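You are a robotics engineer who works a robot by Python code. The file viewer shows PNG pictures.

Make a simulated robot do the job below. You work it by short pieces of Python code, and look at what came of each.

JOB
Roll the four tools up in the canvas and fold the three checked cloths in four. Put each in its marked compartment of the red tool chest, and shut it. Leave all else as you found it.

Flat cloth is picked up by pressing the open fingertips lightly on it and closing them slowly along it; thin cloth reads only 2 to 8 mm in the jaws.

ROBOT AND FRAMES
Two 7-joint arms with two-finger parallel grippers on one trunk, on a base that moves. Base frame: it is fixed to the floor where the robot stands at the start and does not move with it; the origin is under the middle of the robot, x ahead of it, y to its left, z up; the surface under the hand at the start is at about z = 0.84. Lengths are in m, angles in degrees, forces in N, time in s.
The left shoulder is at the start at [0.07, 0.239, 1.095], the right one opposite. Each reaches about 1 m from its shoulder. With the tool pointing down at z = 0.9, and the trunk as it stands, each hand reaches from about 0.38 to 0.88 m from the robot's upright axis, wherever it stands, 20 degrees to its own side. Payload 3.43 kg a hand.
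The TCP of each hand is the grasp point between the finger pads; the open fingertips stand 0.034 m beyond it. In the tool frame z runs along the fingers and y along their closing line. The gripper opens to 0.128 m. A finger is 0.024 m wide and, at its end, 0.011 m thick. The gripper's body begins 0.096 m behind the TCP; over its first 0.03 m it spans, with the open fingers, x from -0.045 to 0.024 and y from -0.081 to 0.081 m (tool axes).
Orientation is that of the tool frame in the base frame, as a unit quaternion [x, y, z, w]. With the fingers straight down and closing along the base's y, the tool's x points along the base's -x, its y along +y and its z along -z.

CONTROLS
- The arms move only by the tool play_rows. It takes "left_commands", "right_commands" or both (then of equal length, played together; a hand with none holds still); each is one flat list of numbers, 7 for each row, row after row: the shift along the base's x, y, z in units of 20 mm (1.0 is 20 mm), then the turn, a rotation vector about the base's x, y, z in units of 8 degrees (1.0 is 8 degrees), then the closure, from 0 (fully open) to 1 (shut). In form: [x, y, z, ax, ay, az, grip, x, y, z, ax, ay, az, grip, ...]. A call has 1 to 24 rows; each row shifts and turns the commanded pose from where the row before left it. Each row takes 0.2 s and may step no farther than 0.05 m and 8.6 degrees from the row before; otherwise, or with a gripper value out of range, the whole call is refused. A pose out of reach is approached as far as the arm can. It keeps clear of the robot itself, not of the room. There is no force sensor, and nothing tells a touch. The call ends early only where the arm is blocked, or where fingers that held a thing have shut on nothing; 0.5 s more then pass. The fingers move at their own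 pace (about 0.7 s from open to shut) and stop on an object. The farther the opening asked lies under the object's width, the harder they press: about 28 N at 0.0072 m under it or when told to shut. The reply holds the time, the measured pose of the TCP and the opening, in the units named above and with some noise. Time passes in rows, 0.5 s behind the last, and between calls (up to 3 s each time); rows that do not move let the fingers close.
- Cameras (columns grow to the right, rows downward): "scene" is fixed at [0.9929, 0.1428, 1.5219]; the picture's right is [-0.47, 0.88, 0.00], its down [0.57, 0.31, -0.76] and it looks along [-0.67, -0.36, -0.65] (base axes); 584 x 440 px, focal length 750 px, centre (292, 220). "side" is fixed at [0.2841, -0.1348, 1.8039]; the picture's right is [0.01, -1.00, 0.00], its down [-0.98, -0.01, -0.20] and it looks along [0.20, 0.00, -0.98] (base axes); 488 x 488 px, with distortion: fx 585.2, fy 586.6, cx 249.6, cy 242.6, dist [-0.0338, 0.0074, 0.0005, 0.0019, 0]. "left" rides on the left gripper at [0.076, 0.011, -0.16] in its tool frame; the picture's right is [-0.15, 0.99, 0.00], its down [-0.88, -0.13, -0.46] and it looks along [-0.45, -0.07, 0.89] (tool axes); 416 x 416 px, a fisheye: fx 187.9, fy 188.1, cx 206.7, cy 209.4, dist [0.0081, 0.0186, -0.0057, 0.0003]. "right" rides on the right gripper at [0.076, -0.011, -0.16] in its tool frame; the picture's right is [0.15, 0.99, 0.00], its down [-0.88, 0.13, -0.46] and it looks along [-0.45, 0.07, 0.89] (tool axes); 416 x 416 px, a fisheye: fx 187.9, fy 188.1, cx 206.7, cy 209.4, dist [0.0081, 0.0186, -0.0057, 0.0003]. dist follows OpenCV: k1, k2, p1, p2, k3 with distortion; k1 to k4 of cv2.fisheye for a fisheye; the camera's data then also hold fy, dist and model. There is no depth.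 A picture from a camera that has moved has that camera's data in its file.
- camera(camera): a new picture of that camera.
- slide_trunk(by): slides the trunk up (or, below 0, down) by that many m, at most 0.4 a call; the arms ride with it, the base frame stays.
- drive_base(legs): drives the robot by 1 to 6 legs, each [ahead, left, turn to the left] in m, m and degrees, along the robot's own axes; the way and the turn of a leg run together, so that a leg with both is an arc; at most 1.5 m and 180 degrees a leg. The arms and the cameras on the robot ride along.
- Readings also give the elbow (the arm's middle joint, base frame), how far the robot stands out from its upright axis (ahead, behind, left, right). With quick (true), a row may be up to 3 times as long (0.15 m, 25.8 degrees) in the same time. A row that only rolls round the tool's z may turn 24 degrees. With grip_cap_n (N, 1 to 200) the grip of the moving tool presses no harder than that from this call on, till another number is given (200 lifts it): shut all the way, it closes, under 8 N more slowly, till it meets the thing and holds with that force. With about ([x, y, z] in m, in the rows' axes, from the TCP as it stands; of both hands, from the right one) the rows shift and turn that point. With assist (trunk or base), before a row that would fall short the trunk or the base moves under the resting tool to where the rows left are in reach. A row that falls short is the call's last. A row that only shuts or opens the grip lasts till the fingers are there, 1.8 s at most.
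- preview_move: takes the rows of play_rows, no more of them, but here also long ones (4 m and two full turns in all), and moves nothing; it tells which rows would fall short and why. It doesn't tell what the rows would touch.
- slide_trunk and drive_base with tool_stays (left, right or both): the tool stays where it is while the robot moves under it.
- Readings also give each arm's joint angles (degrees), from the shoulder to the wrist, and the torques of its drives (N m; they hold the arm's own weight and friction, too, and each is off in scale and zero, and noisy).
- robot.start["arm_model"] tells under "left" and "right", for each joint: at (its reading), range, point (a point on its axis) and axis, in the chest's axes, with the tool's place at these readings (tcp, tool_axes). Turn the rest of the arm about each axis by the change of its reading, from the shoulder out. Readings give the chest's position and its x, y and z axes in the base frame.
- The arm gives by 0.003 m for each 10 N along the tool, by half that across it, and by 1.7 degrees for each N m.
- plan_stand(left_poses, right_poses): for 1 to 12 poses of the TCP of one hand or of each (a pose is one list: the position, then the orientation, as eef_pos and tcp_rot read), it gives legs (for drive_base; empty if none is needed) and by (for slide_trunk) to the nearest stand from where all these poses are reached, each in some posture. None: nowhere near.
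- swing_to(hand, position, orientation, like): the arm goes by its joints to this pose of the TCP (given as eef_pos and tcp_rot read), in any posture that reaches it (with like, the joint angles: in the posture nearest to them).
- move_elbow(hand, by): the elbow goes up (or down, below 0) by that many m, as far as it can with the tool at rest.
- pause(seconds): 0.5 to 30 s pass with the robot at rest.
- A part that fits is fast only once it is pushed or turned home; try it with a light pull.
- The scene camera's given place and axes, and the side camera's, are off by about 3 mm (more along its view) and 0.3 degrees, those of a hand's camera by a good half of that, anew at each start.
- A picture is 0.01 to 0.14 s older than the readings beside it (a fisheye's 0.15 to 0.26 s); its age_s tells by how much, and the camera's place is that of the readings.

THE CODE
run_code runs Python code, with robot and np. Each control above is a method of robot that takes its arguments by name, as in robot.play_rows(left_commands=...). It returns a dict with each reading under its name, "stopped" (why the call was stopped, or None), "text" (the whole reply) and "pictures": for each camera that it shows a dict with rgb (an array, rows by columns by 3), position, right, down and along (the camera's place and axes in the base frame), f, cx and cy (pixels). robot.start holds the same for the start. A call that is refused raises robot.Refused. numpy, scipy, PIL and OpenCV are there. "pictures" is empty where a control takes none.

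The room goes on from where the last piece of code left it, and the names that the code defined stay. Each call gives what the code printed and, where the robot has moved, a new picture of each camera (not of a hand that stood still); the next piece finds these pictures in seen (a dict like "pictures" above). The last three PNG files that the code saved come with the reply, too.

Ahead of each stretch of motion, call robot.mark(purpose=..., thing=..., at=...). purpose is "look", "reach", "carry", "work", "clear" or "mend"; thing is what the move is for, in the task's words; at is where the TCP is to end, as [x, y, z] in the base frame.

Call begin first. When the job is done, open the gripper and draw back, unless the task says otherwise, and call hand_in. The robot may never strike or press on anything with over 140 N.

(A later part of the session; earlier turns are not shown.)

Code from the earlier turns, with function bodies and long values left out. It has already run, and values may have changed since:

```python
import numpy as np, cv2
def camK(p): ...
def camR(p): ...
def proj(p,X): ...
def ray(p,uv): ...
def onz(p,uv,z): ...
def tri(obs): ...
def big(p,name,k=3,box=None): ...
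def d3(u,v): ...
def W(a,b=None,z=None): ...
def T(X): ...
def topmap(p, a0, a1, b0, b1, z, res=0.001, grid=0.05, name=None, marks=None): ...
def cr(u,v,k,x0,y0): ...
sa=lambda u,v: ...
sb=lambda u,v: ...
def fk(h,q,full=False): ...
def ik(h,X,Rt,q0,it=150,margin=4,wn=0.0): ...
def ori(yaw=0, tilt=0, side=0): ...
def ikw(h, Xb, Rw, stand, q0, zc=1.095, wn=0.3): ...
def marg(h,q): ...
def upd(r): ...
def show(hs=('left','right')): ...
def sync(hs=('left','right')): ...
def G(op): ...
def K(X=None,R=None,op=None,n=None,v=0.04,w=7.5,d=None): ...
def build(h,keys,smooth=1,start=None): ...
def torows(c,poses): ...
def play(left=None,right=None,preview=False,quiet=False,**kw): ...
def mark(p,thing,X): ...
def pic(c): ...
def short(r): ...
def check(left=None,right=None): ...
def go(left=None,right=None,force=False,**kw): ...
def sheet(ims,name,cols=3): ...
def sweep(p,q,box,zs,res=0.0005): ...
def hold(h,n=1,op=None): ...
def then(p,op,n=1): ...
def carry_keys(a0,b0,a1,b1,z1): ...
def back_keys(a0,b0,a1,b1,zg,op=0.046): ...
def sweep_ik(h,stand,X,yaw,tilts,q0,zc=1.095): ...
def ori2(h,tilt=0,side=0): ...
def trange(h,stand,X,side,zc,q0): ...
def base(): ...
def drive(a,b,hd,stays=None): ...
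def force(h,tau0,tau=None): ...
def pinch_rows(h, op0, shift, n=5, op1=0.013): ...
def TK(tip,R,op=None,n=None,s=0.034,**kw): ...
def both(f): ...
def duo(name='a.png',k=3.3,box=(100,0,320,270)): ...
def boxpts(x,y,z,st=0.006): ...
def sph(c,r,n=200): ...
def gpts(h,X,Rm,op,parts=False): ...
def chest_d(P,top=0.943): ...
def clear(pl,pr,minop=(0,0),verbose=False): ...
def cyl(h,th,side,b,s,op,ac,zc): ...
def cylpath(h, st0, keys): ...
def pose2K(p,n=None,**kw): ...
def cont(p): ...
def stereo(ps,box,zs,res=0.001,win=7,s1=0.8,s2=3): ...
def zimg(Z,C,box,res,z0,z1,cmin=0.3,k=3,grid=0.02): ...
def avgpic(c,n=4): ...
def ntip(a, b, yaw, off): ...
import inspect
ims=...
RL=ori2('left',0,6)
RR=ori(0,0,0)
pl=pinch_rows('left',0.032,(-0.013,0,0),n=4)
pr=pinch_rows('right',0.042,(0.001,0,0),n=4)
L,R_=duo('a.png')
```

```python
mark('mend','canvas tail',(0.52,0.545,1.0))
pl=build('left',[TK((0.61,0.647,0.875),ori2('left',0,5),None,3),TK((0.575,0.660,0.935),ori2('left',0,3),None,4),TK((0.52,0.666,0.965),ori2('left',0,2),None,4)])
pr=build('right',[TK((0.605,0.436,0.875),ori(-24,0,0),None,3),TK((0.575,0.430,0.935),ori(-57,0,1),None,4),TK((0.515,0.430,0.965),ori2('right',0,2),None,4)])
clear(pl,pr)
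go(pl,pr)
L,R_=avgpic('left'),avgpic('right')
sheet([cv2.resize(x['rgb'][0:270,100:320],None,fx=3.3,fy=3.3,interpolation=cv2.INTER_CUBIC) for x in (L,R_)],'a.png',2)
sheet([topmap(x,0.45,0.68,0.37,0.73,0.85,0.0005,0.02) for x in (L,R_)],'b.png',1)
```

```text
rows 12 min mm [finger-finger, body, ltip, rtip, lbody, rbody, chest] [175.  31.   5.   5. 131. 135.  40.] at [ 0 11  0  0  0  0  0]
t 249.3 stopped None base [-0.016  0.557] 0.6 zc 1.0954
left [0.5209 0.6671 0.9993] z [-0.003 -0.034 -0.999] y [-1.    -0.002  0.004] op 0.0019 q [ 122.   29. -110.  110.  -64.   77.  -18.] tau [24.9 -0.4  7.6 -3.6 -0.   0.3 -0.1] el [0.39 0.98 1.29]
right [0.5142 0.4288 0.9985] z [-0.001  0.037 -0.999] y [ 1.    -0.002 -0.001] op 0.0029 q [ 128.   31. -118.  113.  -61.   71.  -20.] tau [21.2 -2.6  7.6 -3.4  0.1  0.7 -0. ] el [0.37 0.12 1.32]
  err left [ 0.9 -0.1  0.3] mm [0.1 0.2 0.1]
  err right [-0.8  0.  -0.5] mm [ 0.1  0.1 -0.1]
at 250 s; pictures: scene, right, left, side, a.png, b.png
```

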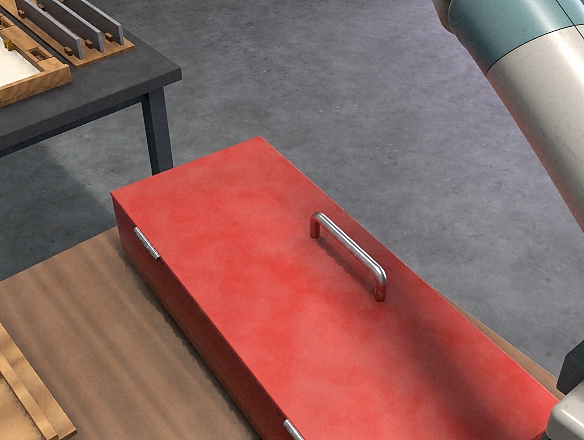

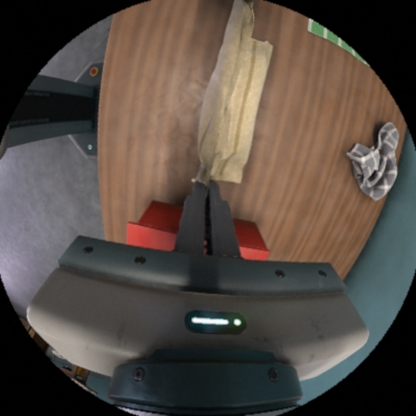

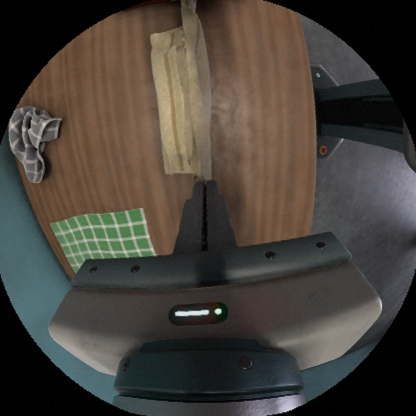

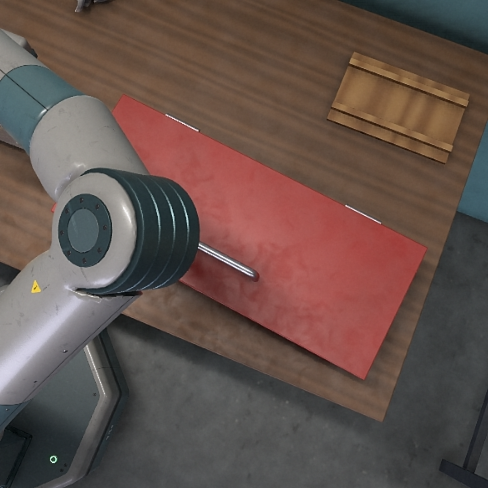

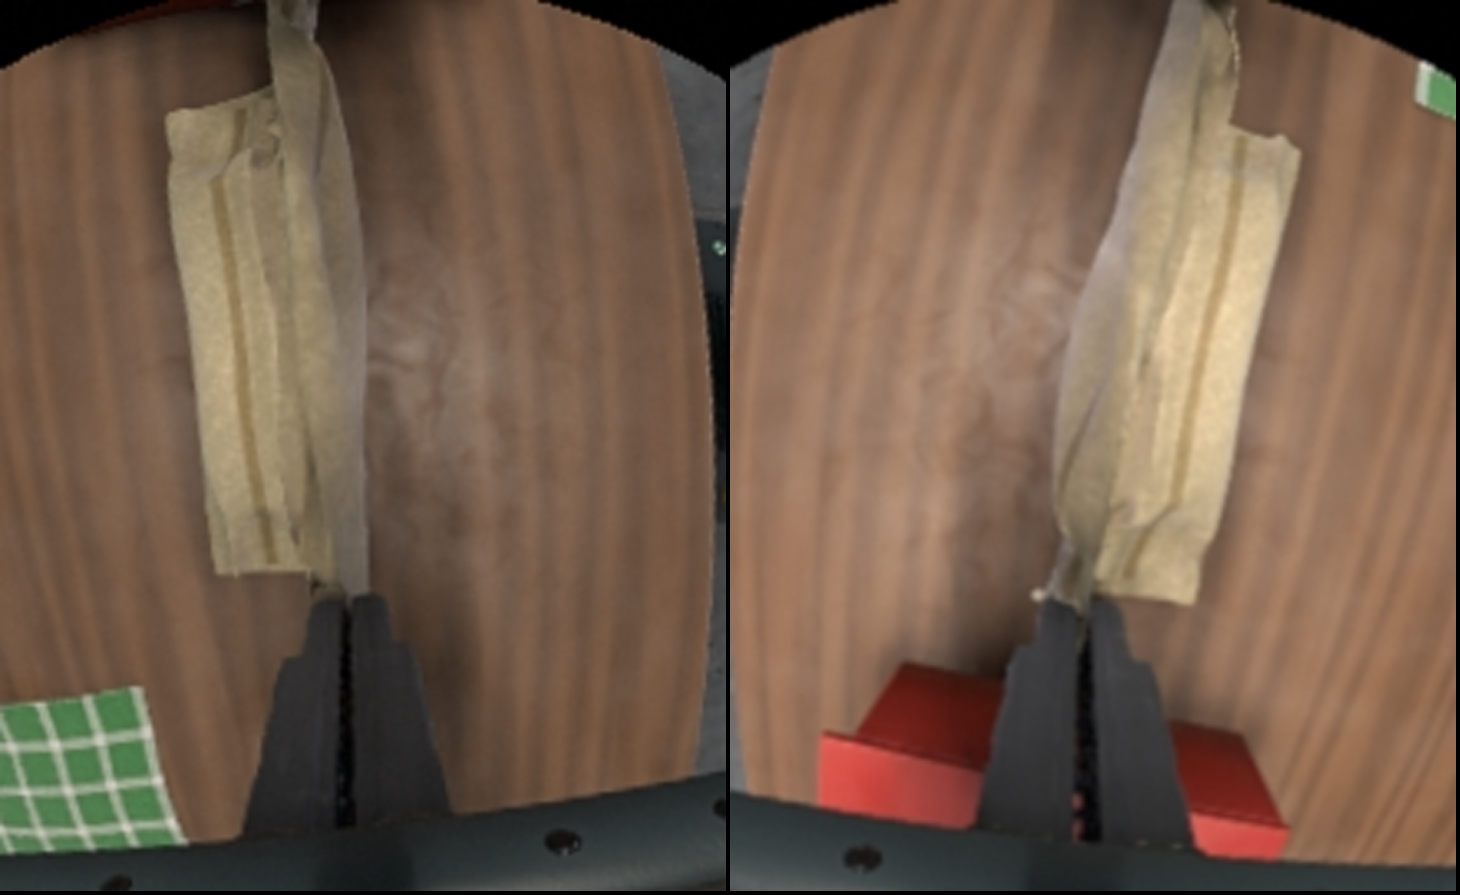

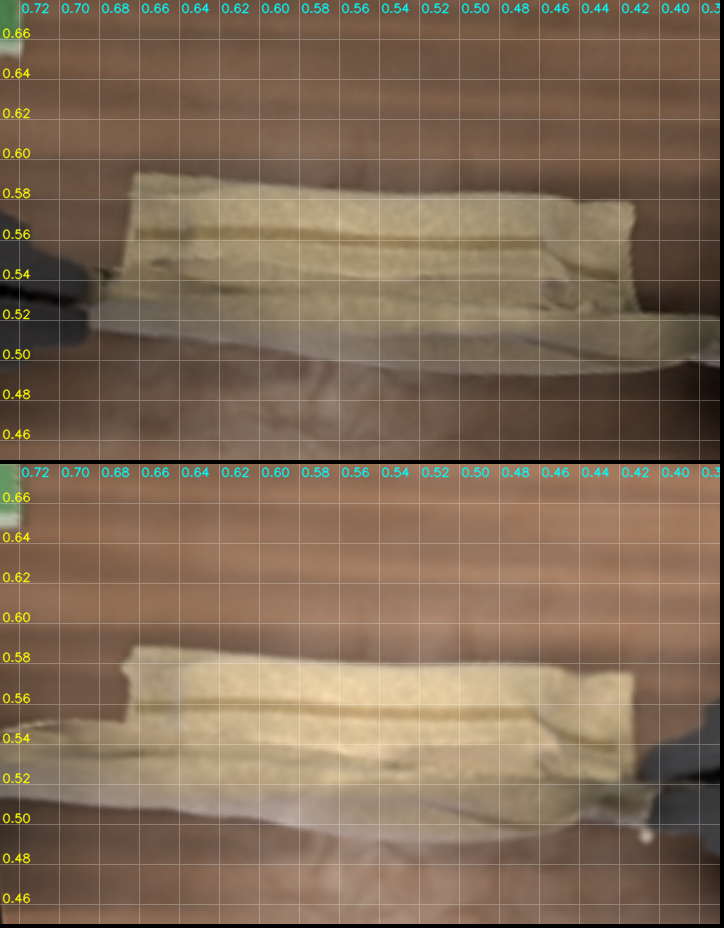

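```python
L,R_=avgpic('left',10),avgpic('right',10); P20=(L,R_)
ims=[]
for z in (0.845,0.862):
    ims+=[topmap(x,0.49,0.61,0.39,0.70,z,0.0003,0.02) for x in (L,R_)]
sheet(ims,'a.png',1)
sheet([cv2.resize(L['rgb'][20:190,140:220],None,fx=6,fy=6,interpolation=cv2.INTER_CUBIC),cv2.resize(R_['rgb'][20:190,190:280],None,fx=6,fy=6,interpolation=cv2.INTER_CUBIC)],'b.png',2)
```

```text
at 250 s; pictures: a.png, b.png
```

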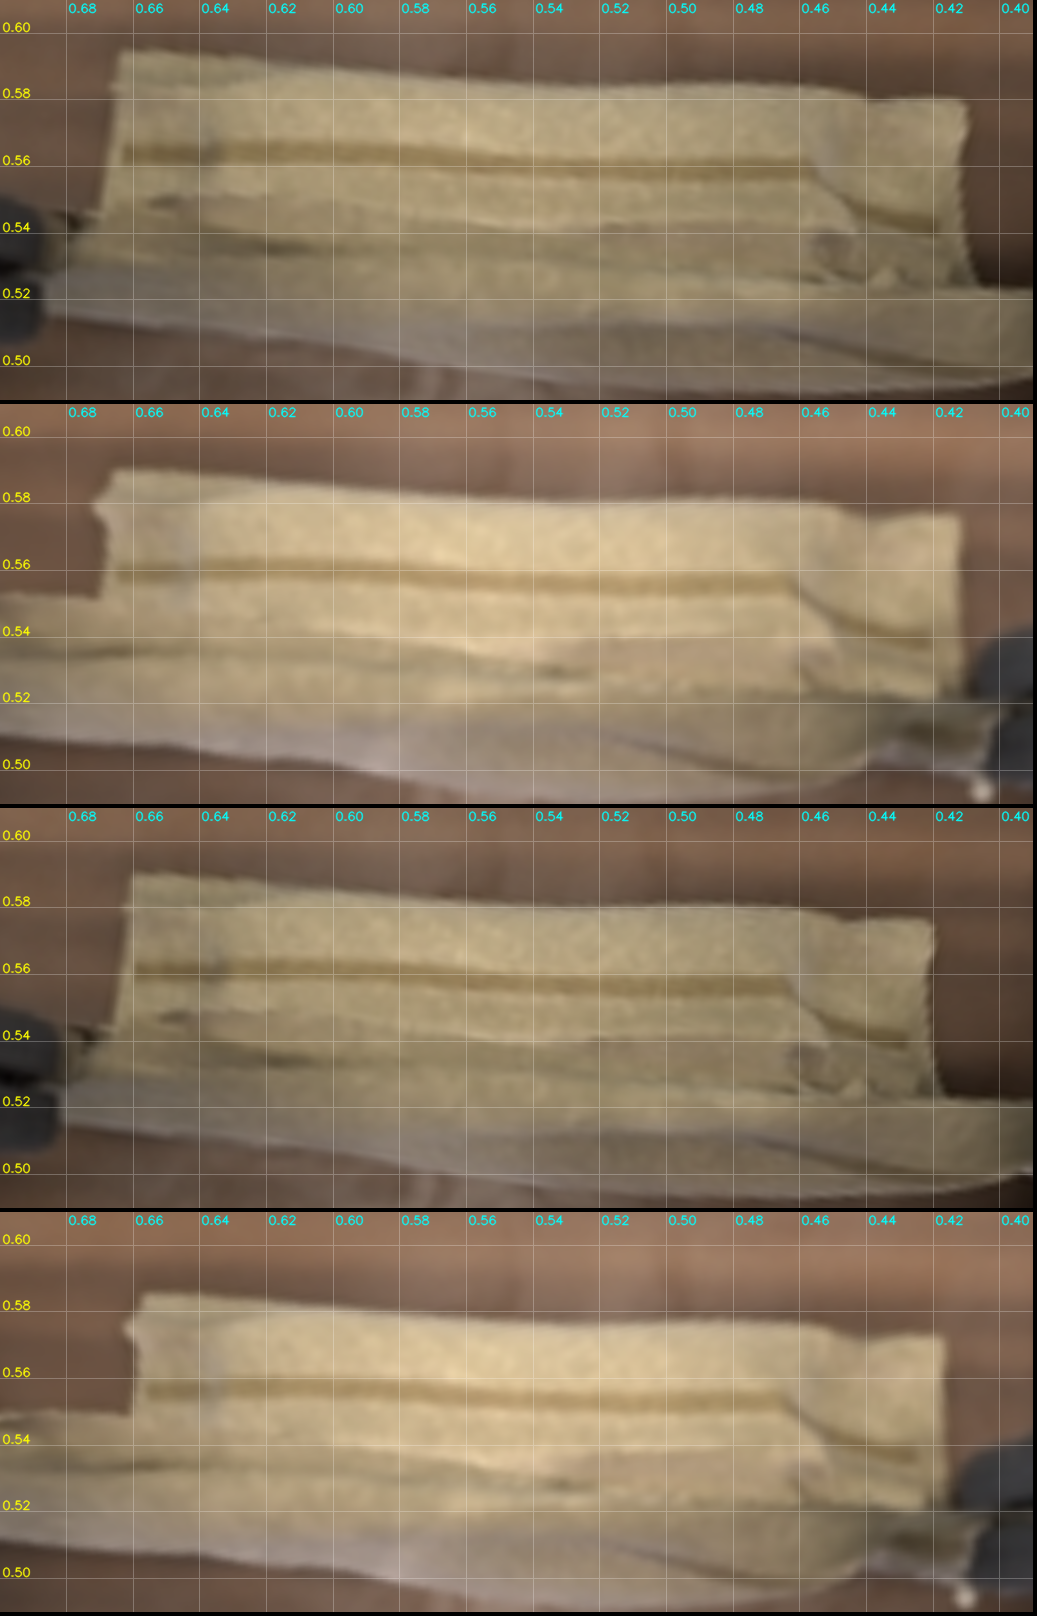

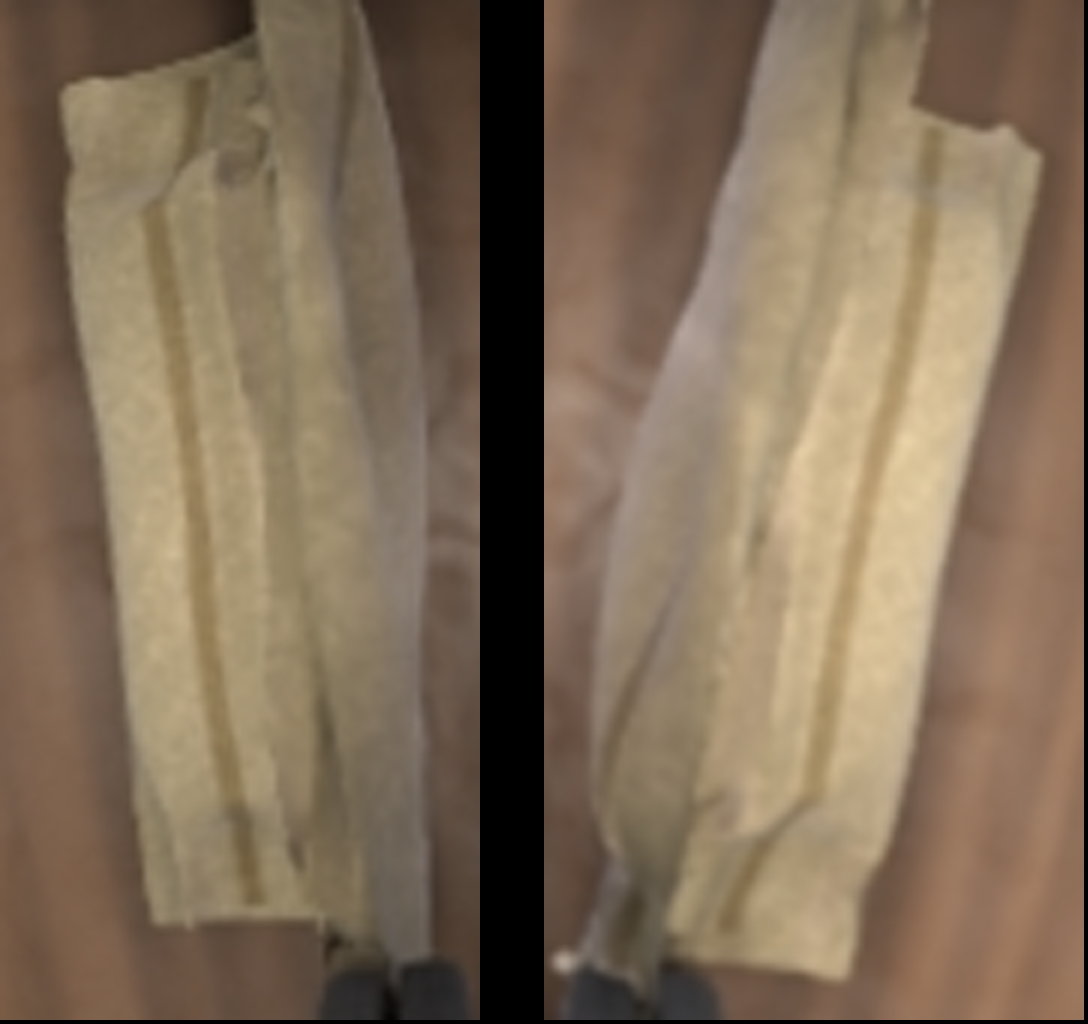

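```python
mark('mend','canvas tail',(0.53,0.545,1.04))
pl=build('left',[TK((0.532,0.667,1.008),ori2('left',0,2),None,5)])
pr=build('right',[TK((0.522,0.429,1.008),ori2('right',0,2),None,5)])
go(pl,pr)
def look(a0=0.47,a1=0.63,z=0.855,n=6,b0=0.39,b1=0.70,box=((140,10,230,200),(180,10,280,200))):
    global L,R_
    L,R_=avgpic('left',n),avgpic('right',n)
    sheet([topmap(x,a0,a1,b0,b1,z,0.0004,0.02) for x in (L,R_)],'a.png',1)
    sheet([cv2.resize(x['rgb'][bx[1]:bx[3],bx[0]:bx[2]],None,fx=5,fy=5,interpolation=cv2.INTER_CUBIC) for x,bx in zip((L,R_),box)],'b.png',2)
look()
```

```text
t 251.2 stopped None base [-0.016  0.557] 0.6 zc 1.0946
left [0.533  0.6682 1.0418] z [-0.003 -0.034 -0.999] y [-1.    -0.002  0.004] op 0.0019 q [ 124.   29. -107.  105.  -61.   82.  -21.] tau [25.  -1.2  8.5 -3.5 -0.2  0.2 -0.1] el [0.38 0.98 1.3 ]
right [0.5214 0.428  1.0412] z [-0.004  0.034 -0.999] y [ 1.    -0.    -0.004] op 0.0029 q [ 131.   31. -116.  109.  -57.   76.  -24.] tau [22.  -3.3  7.9 -4.7  0.1  0.6  0. ] el [0.36 0.12 1.33]
  err left [ 1.   0.  -0.2] mm [0.1 0.2 0.1]
  err right [-0.6  0.2 -0.8] mm [-0.1  0.2 -0. ]
at 252 s; pictures: scene, right, left, side, a.png, b.png
```

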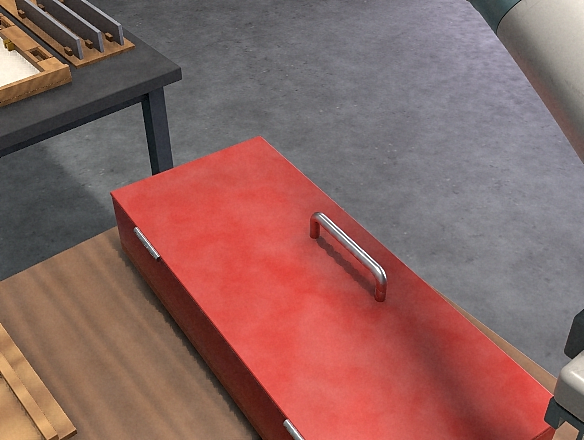

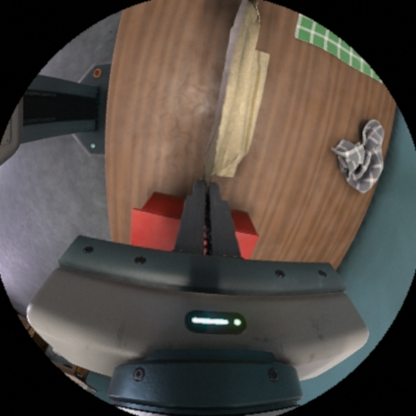

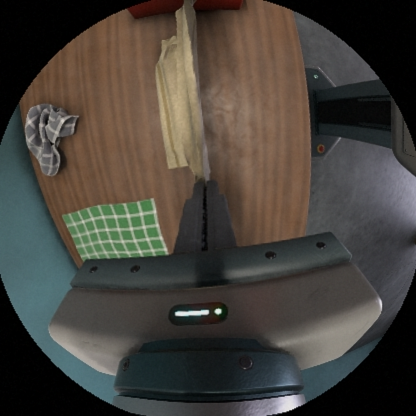

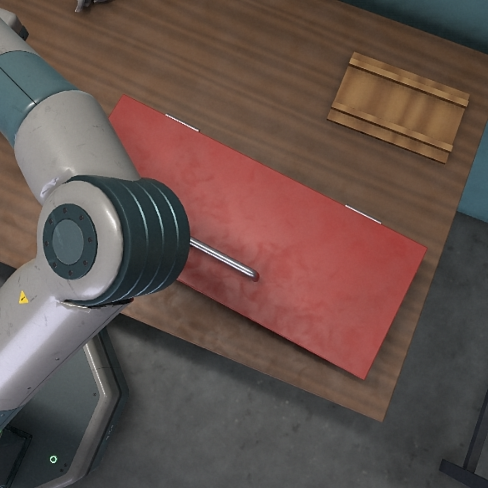

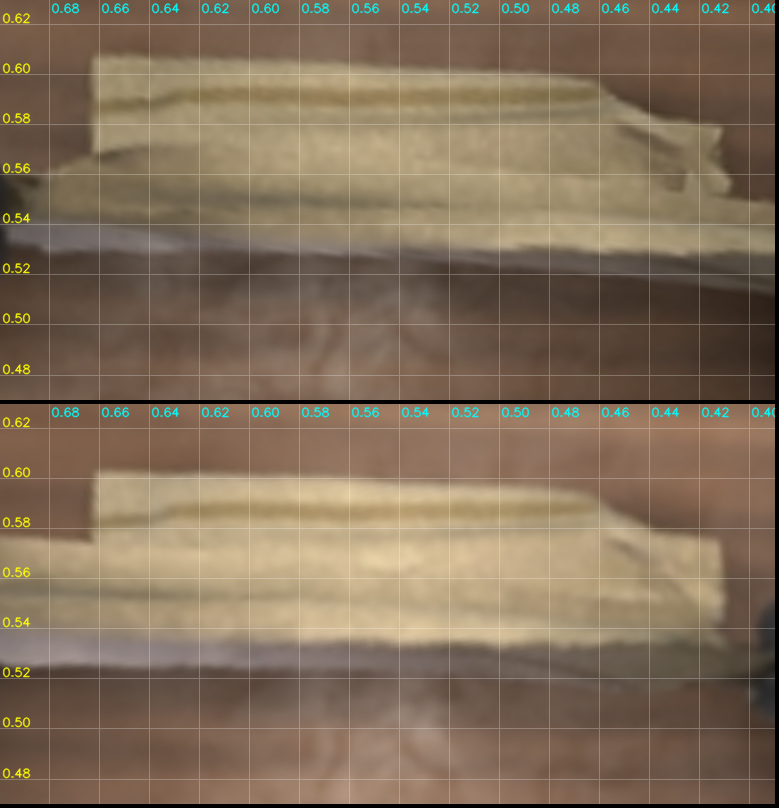

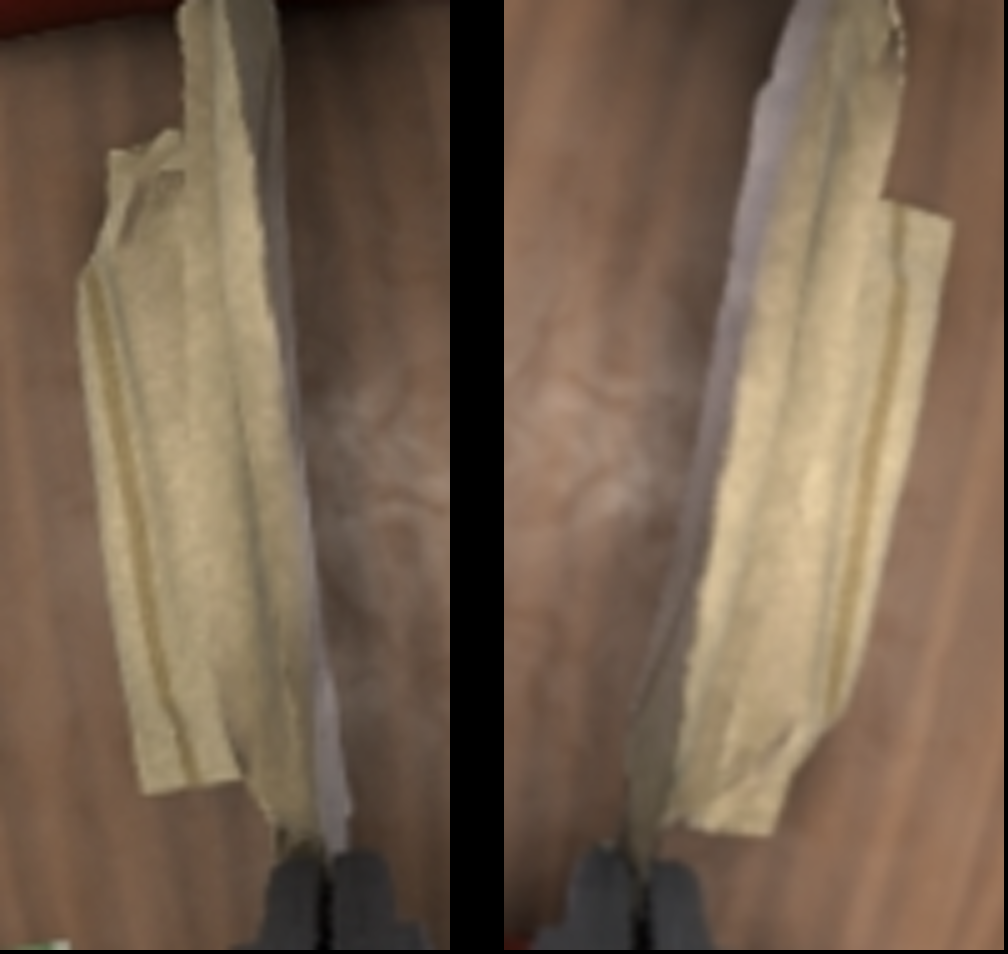

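```python
mark('work','canvas tail over the tools',(0.57,0.545,1.03))
pl=build('left',[TK((0.585,0.667,1.004),ori2('left',14,2),None,4)])
pr=build('right',[TK((0.575,0.429,1.004),ori2('right',14,2),None,4)])
go(pl,pr)
look(box=((140,10,260,200),(150,10,280,200)))
```

```text
t 253.3 stopped None base [-0.016  0.557] 0.6 zc 1.0947
left [0.5774 0.6679 1.0375] z [ 0.237 -0.036 -0.971] y [-0.971  0.    -0.237] op 0.0019 q [ 125.   29. -110.  108.  -74.   74.  -17.] tau [24.5 -0.2  8.  -3.8 -0.5  0.1  0.1] el [0.38 0.98 1.31]
right [0.5655 0.428  1.0363] z [ 0.241  0.042 -0.97 ] y [0.971 0.    0.241] op 0.0029 q [ 132.   31. -119.  112.  -71.   67.  -18.] tau [21.5 -3.4  7.4 -4.  -0.2  0.3  0.1] el [0.35 0.12 1.34]
  err left [ 0.6 -0.2  0.5] mm [-0.1  0.3 -0. ]
  err right [-1.2  0.2 -0.7] mm [0.4 0.1 0.1]
at 258 s; pictures: scene, right, left, side, a.png, b.png
```

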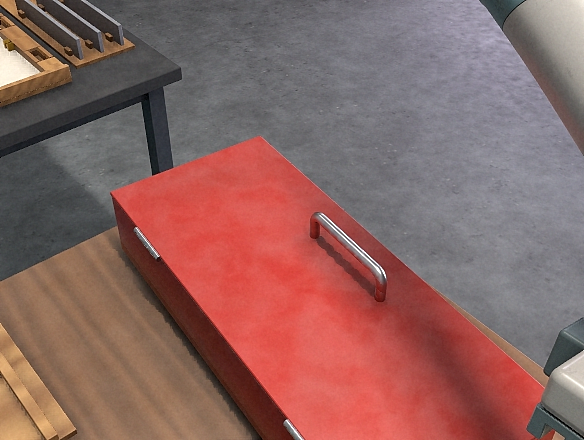

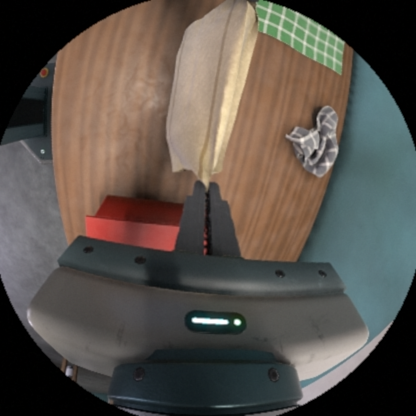

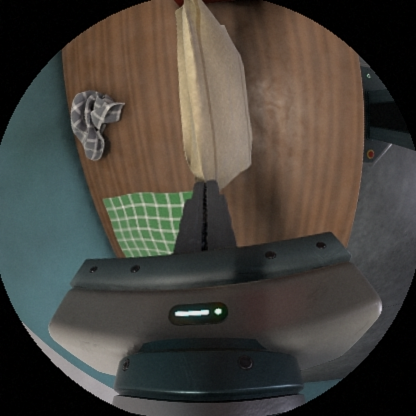

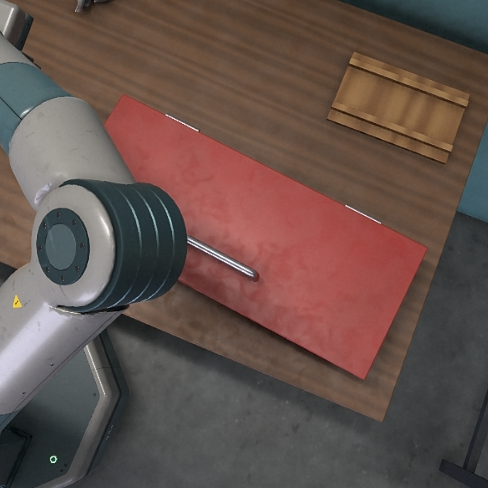

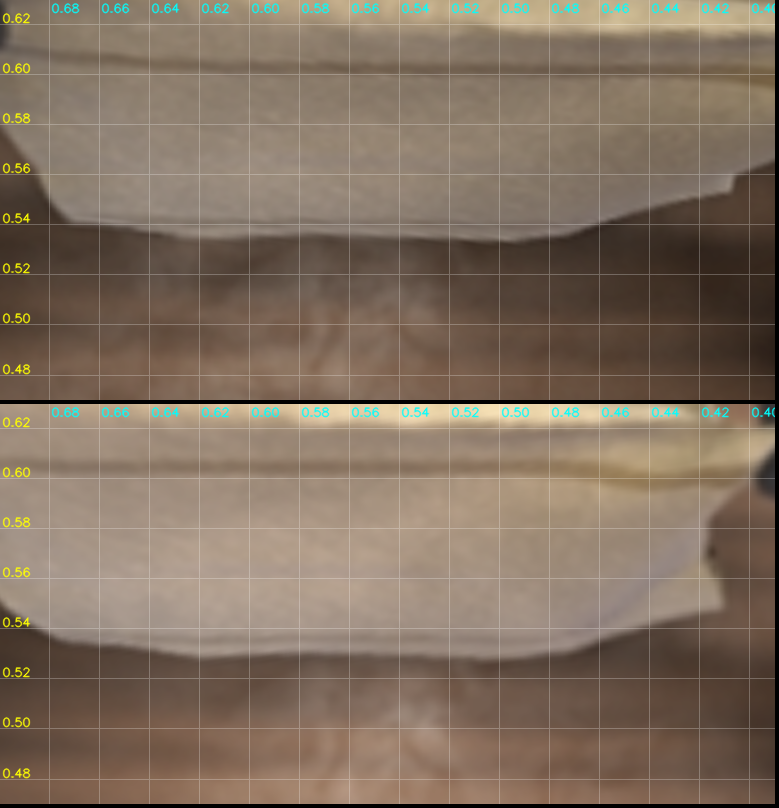

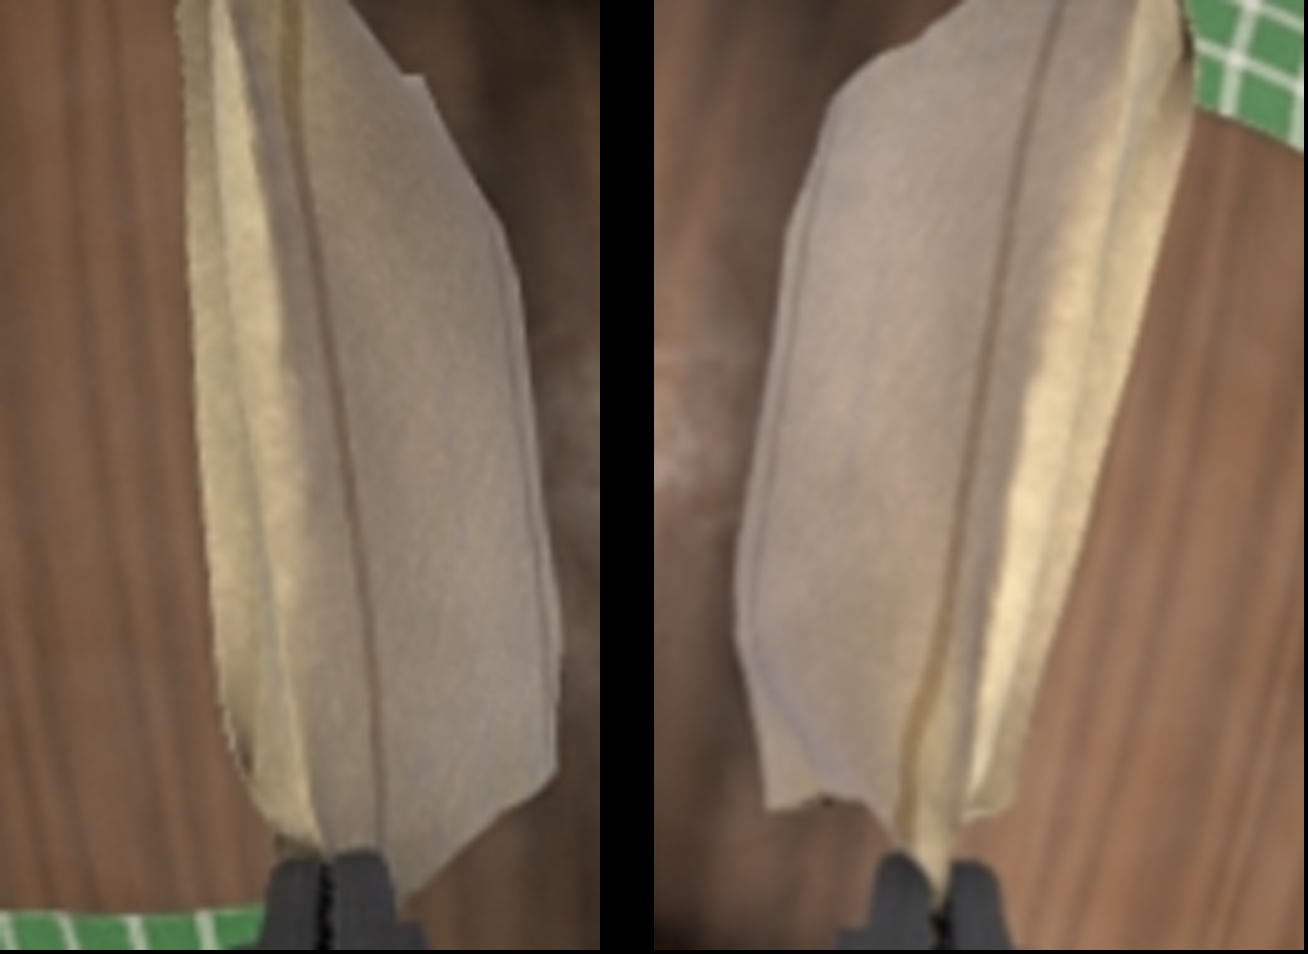

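```python
mark('work','canvas tail over the tools',(0.68,0.545,1.02))
pl=build('left',[TK((0.638,0.667,1.008),ori2('left',18,2),None,3),TK((0.684,0.667,0.989),ori2('left',22,2),None,3)])
pr=build('right',[TK((0.630,0.429,1.008),ori2('right',18,2),None,3),TK((0.678,0.429,0.989),ori2('right',22,2),None,3)])
go(pl,pr)
look(a0=0.5,a1=0.70,box=((140,10,300,220),(120,10,280,220)))
```

```text
t 260.7 stopped None base [-0.016  0.557] 0.6 zc 1.0942
left [0.6722 0.6683 1.0203] z [ 0.371 -0.034 -0.928] y [-0.928  0.004 -0.371] op 0.0019 q [ 121.   26. -112.   97.  -84.   69.  -22.] tau [27.4  0.2  8.8 -3.8 -0.8  0.2  0.1] el [0.4  0.96 1.29]
right [0.664  0.428  1.0201] z [ 0.373  0.04  -0.927] y [0.928 0.005 0.373] op 0.0029 q [ 127.   28. -121.  101.  -80.   63.  -22.] tau [23.5 -1.6  7.6 -4.1 -0.4  0.2  0.1] el [0.38 0.15 1.32]
  err left [ 0.9  0.1 -0.2] mm [ 0.1  0.2 -0.2]
  err right [-1.3  0.2 -0.4] mm [0.1 0.1 0.4]
at 261 s; pictures: scene, right, left, side, a.png, b.png
```

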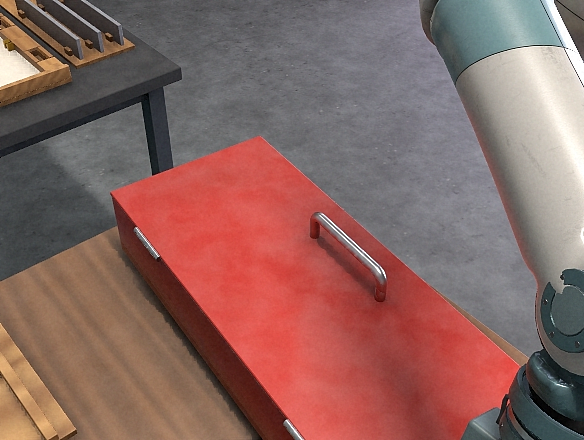

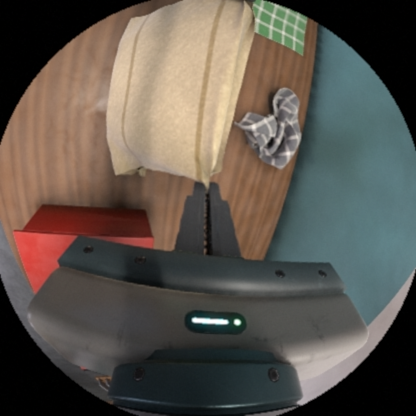

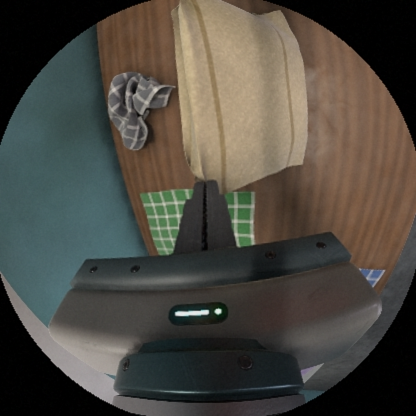

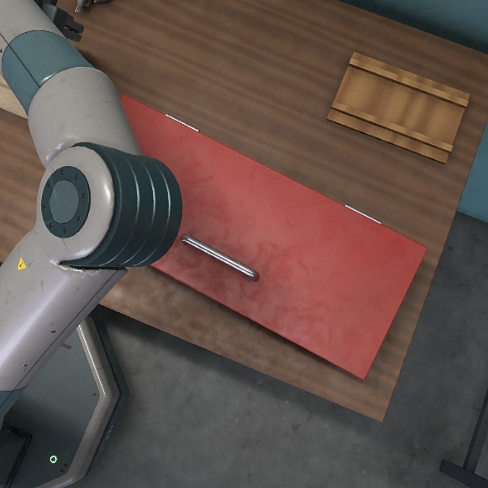

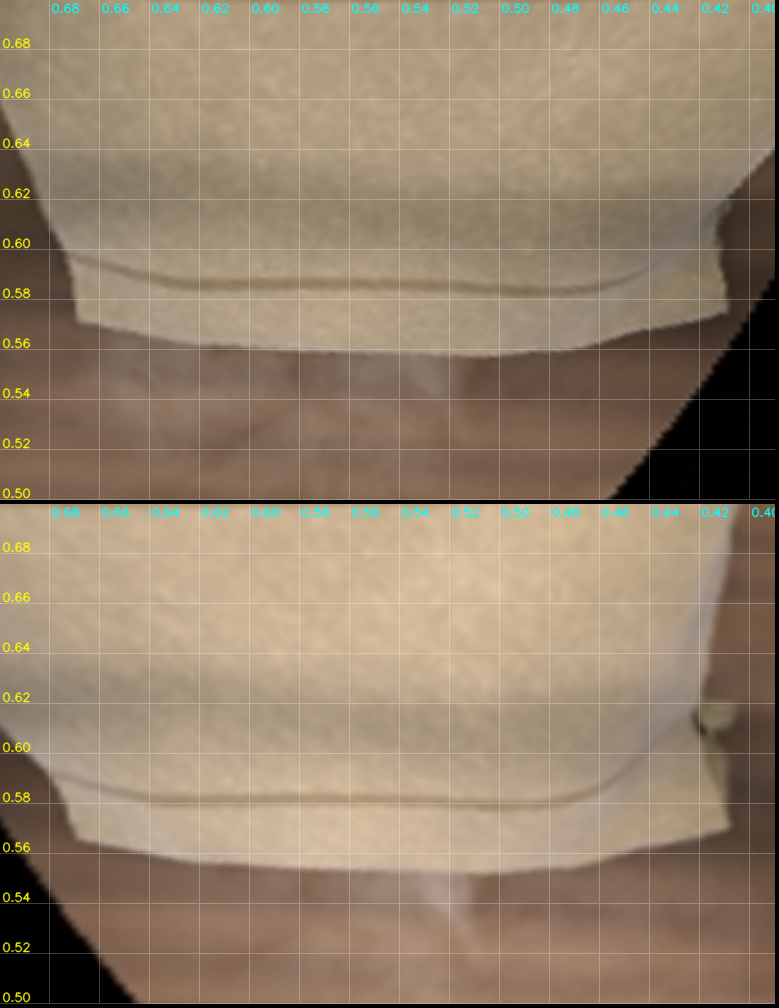

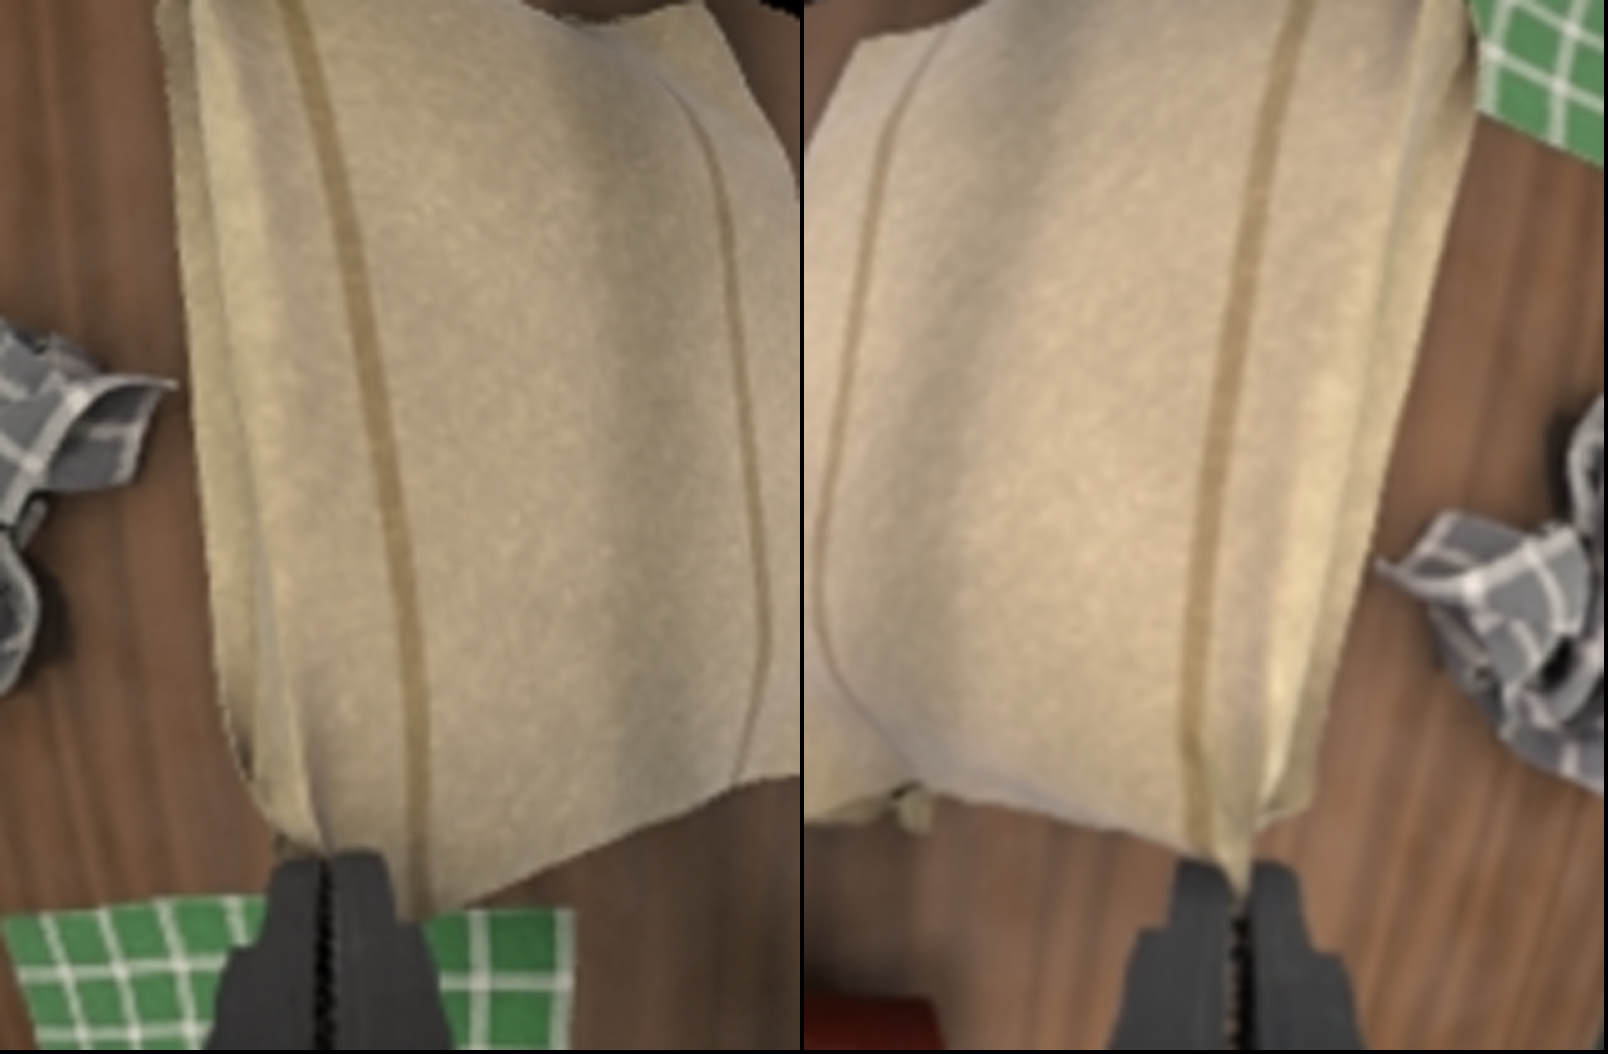

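```python
mark('work','canvas tail over the tools',(0.715,0.545,0.895))
pl=build('left',[TK((0.718,0.667,0.93),ori2('left',25,2),None,3),TK((0.730,0.667,0.866),ori2('left',28,2),None,3)])
pr=build('right',[TK((0.714,0.429,0.93),ori2('right',25,2),None,3),TK((0.727,0.429,0.866),ori2('right',28,2),None,3)])
clear(pl,pr)
go(pl,pr)
look(a0=0.53,a1=0.77,box=((160,0,330,220),(90,0,260,220)))
```

```text
rows 7 min mm [finger-finger, body, ltip, rtip, lbody, rbody, chest] [214.  33.  20.  20. 104. 104.  58.] at [4 6 6 6 6 6 6]
t 262.8 stopped None base [-0.016  0.557] 0.6 zc 1.0941
left [0.7142 0.6683 0.8968] z [ 0.464 -0.037 -0.885] y [-0.886  0.004 -0.464] op 0.0019 q [ 111.   24. -119.   97. -101.   57.  -13.] tau [28.6  0.6  8.  -3.6 -0.7  0.2 -0.1] el [0.43 0.95 1.22]
right [0.7096 0.4282 0.8959] z [ 0.465  0.041 -0.884] y [0.885 0.006 0.466] op 0.0029 q [ 114.   27. -124.  100. -101.   54.  -12.] tau [25.4 -1.7  8.5 -3.2 -0.2  0.2 -0. ] el [0.43 0.16 1.24]
  err left [0.1 0.1 0.8] mm [-0.   0.4 -0.3]
  err right [-1.5  0.4 -0.1] mm [0.2 0.2 0.5]
at 263 s; pictures: scene, right, left, side, a.png, b.png
```

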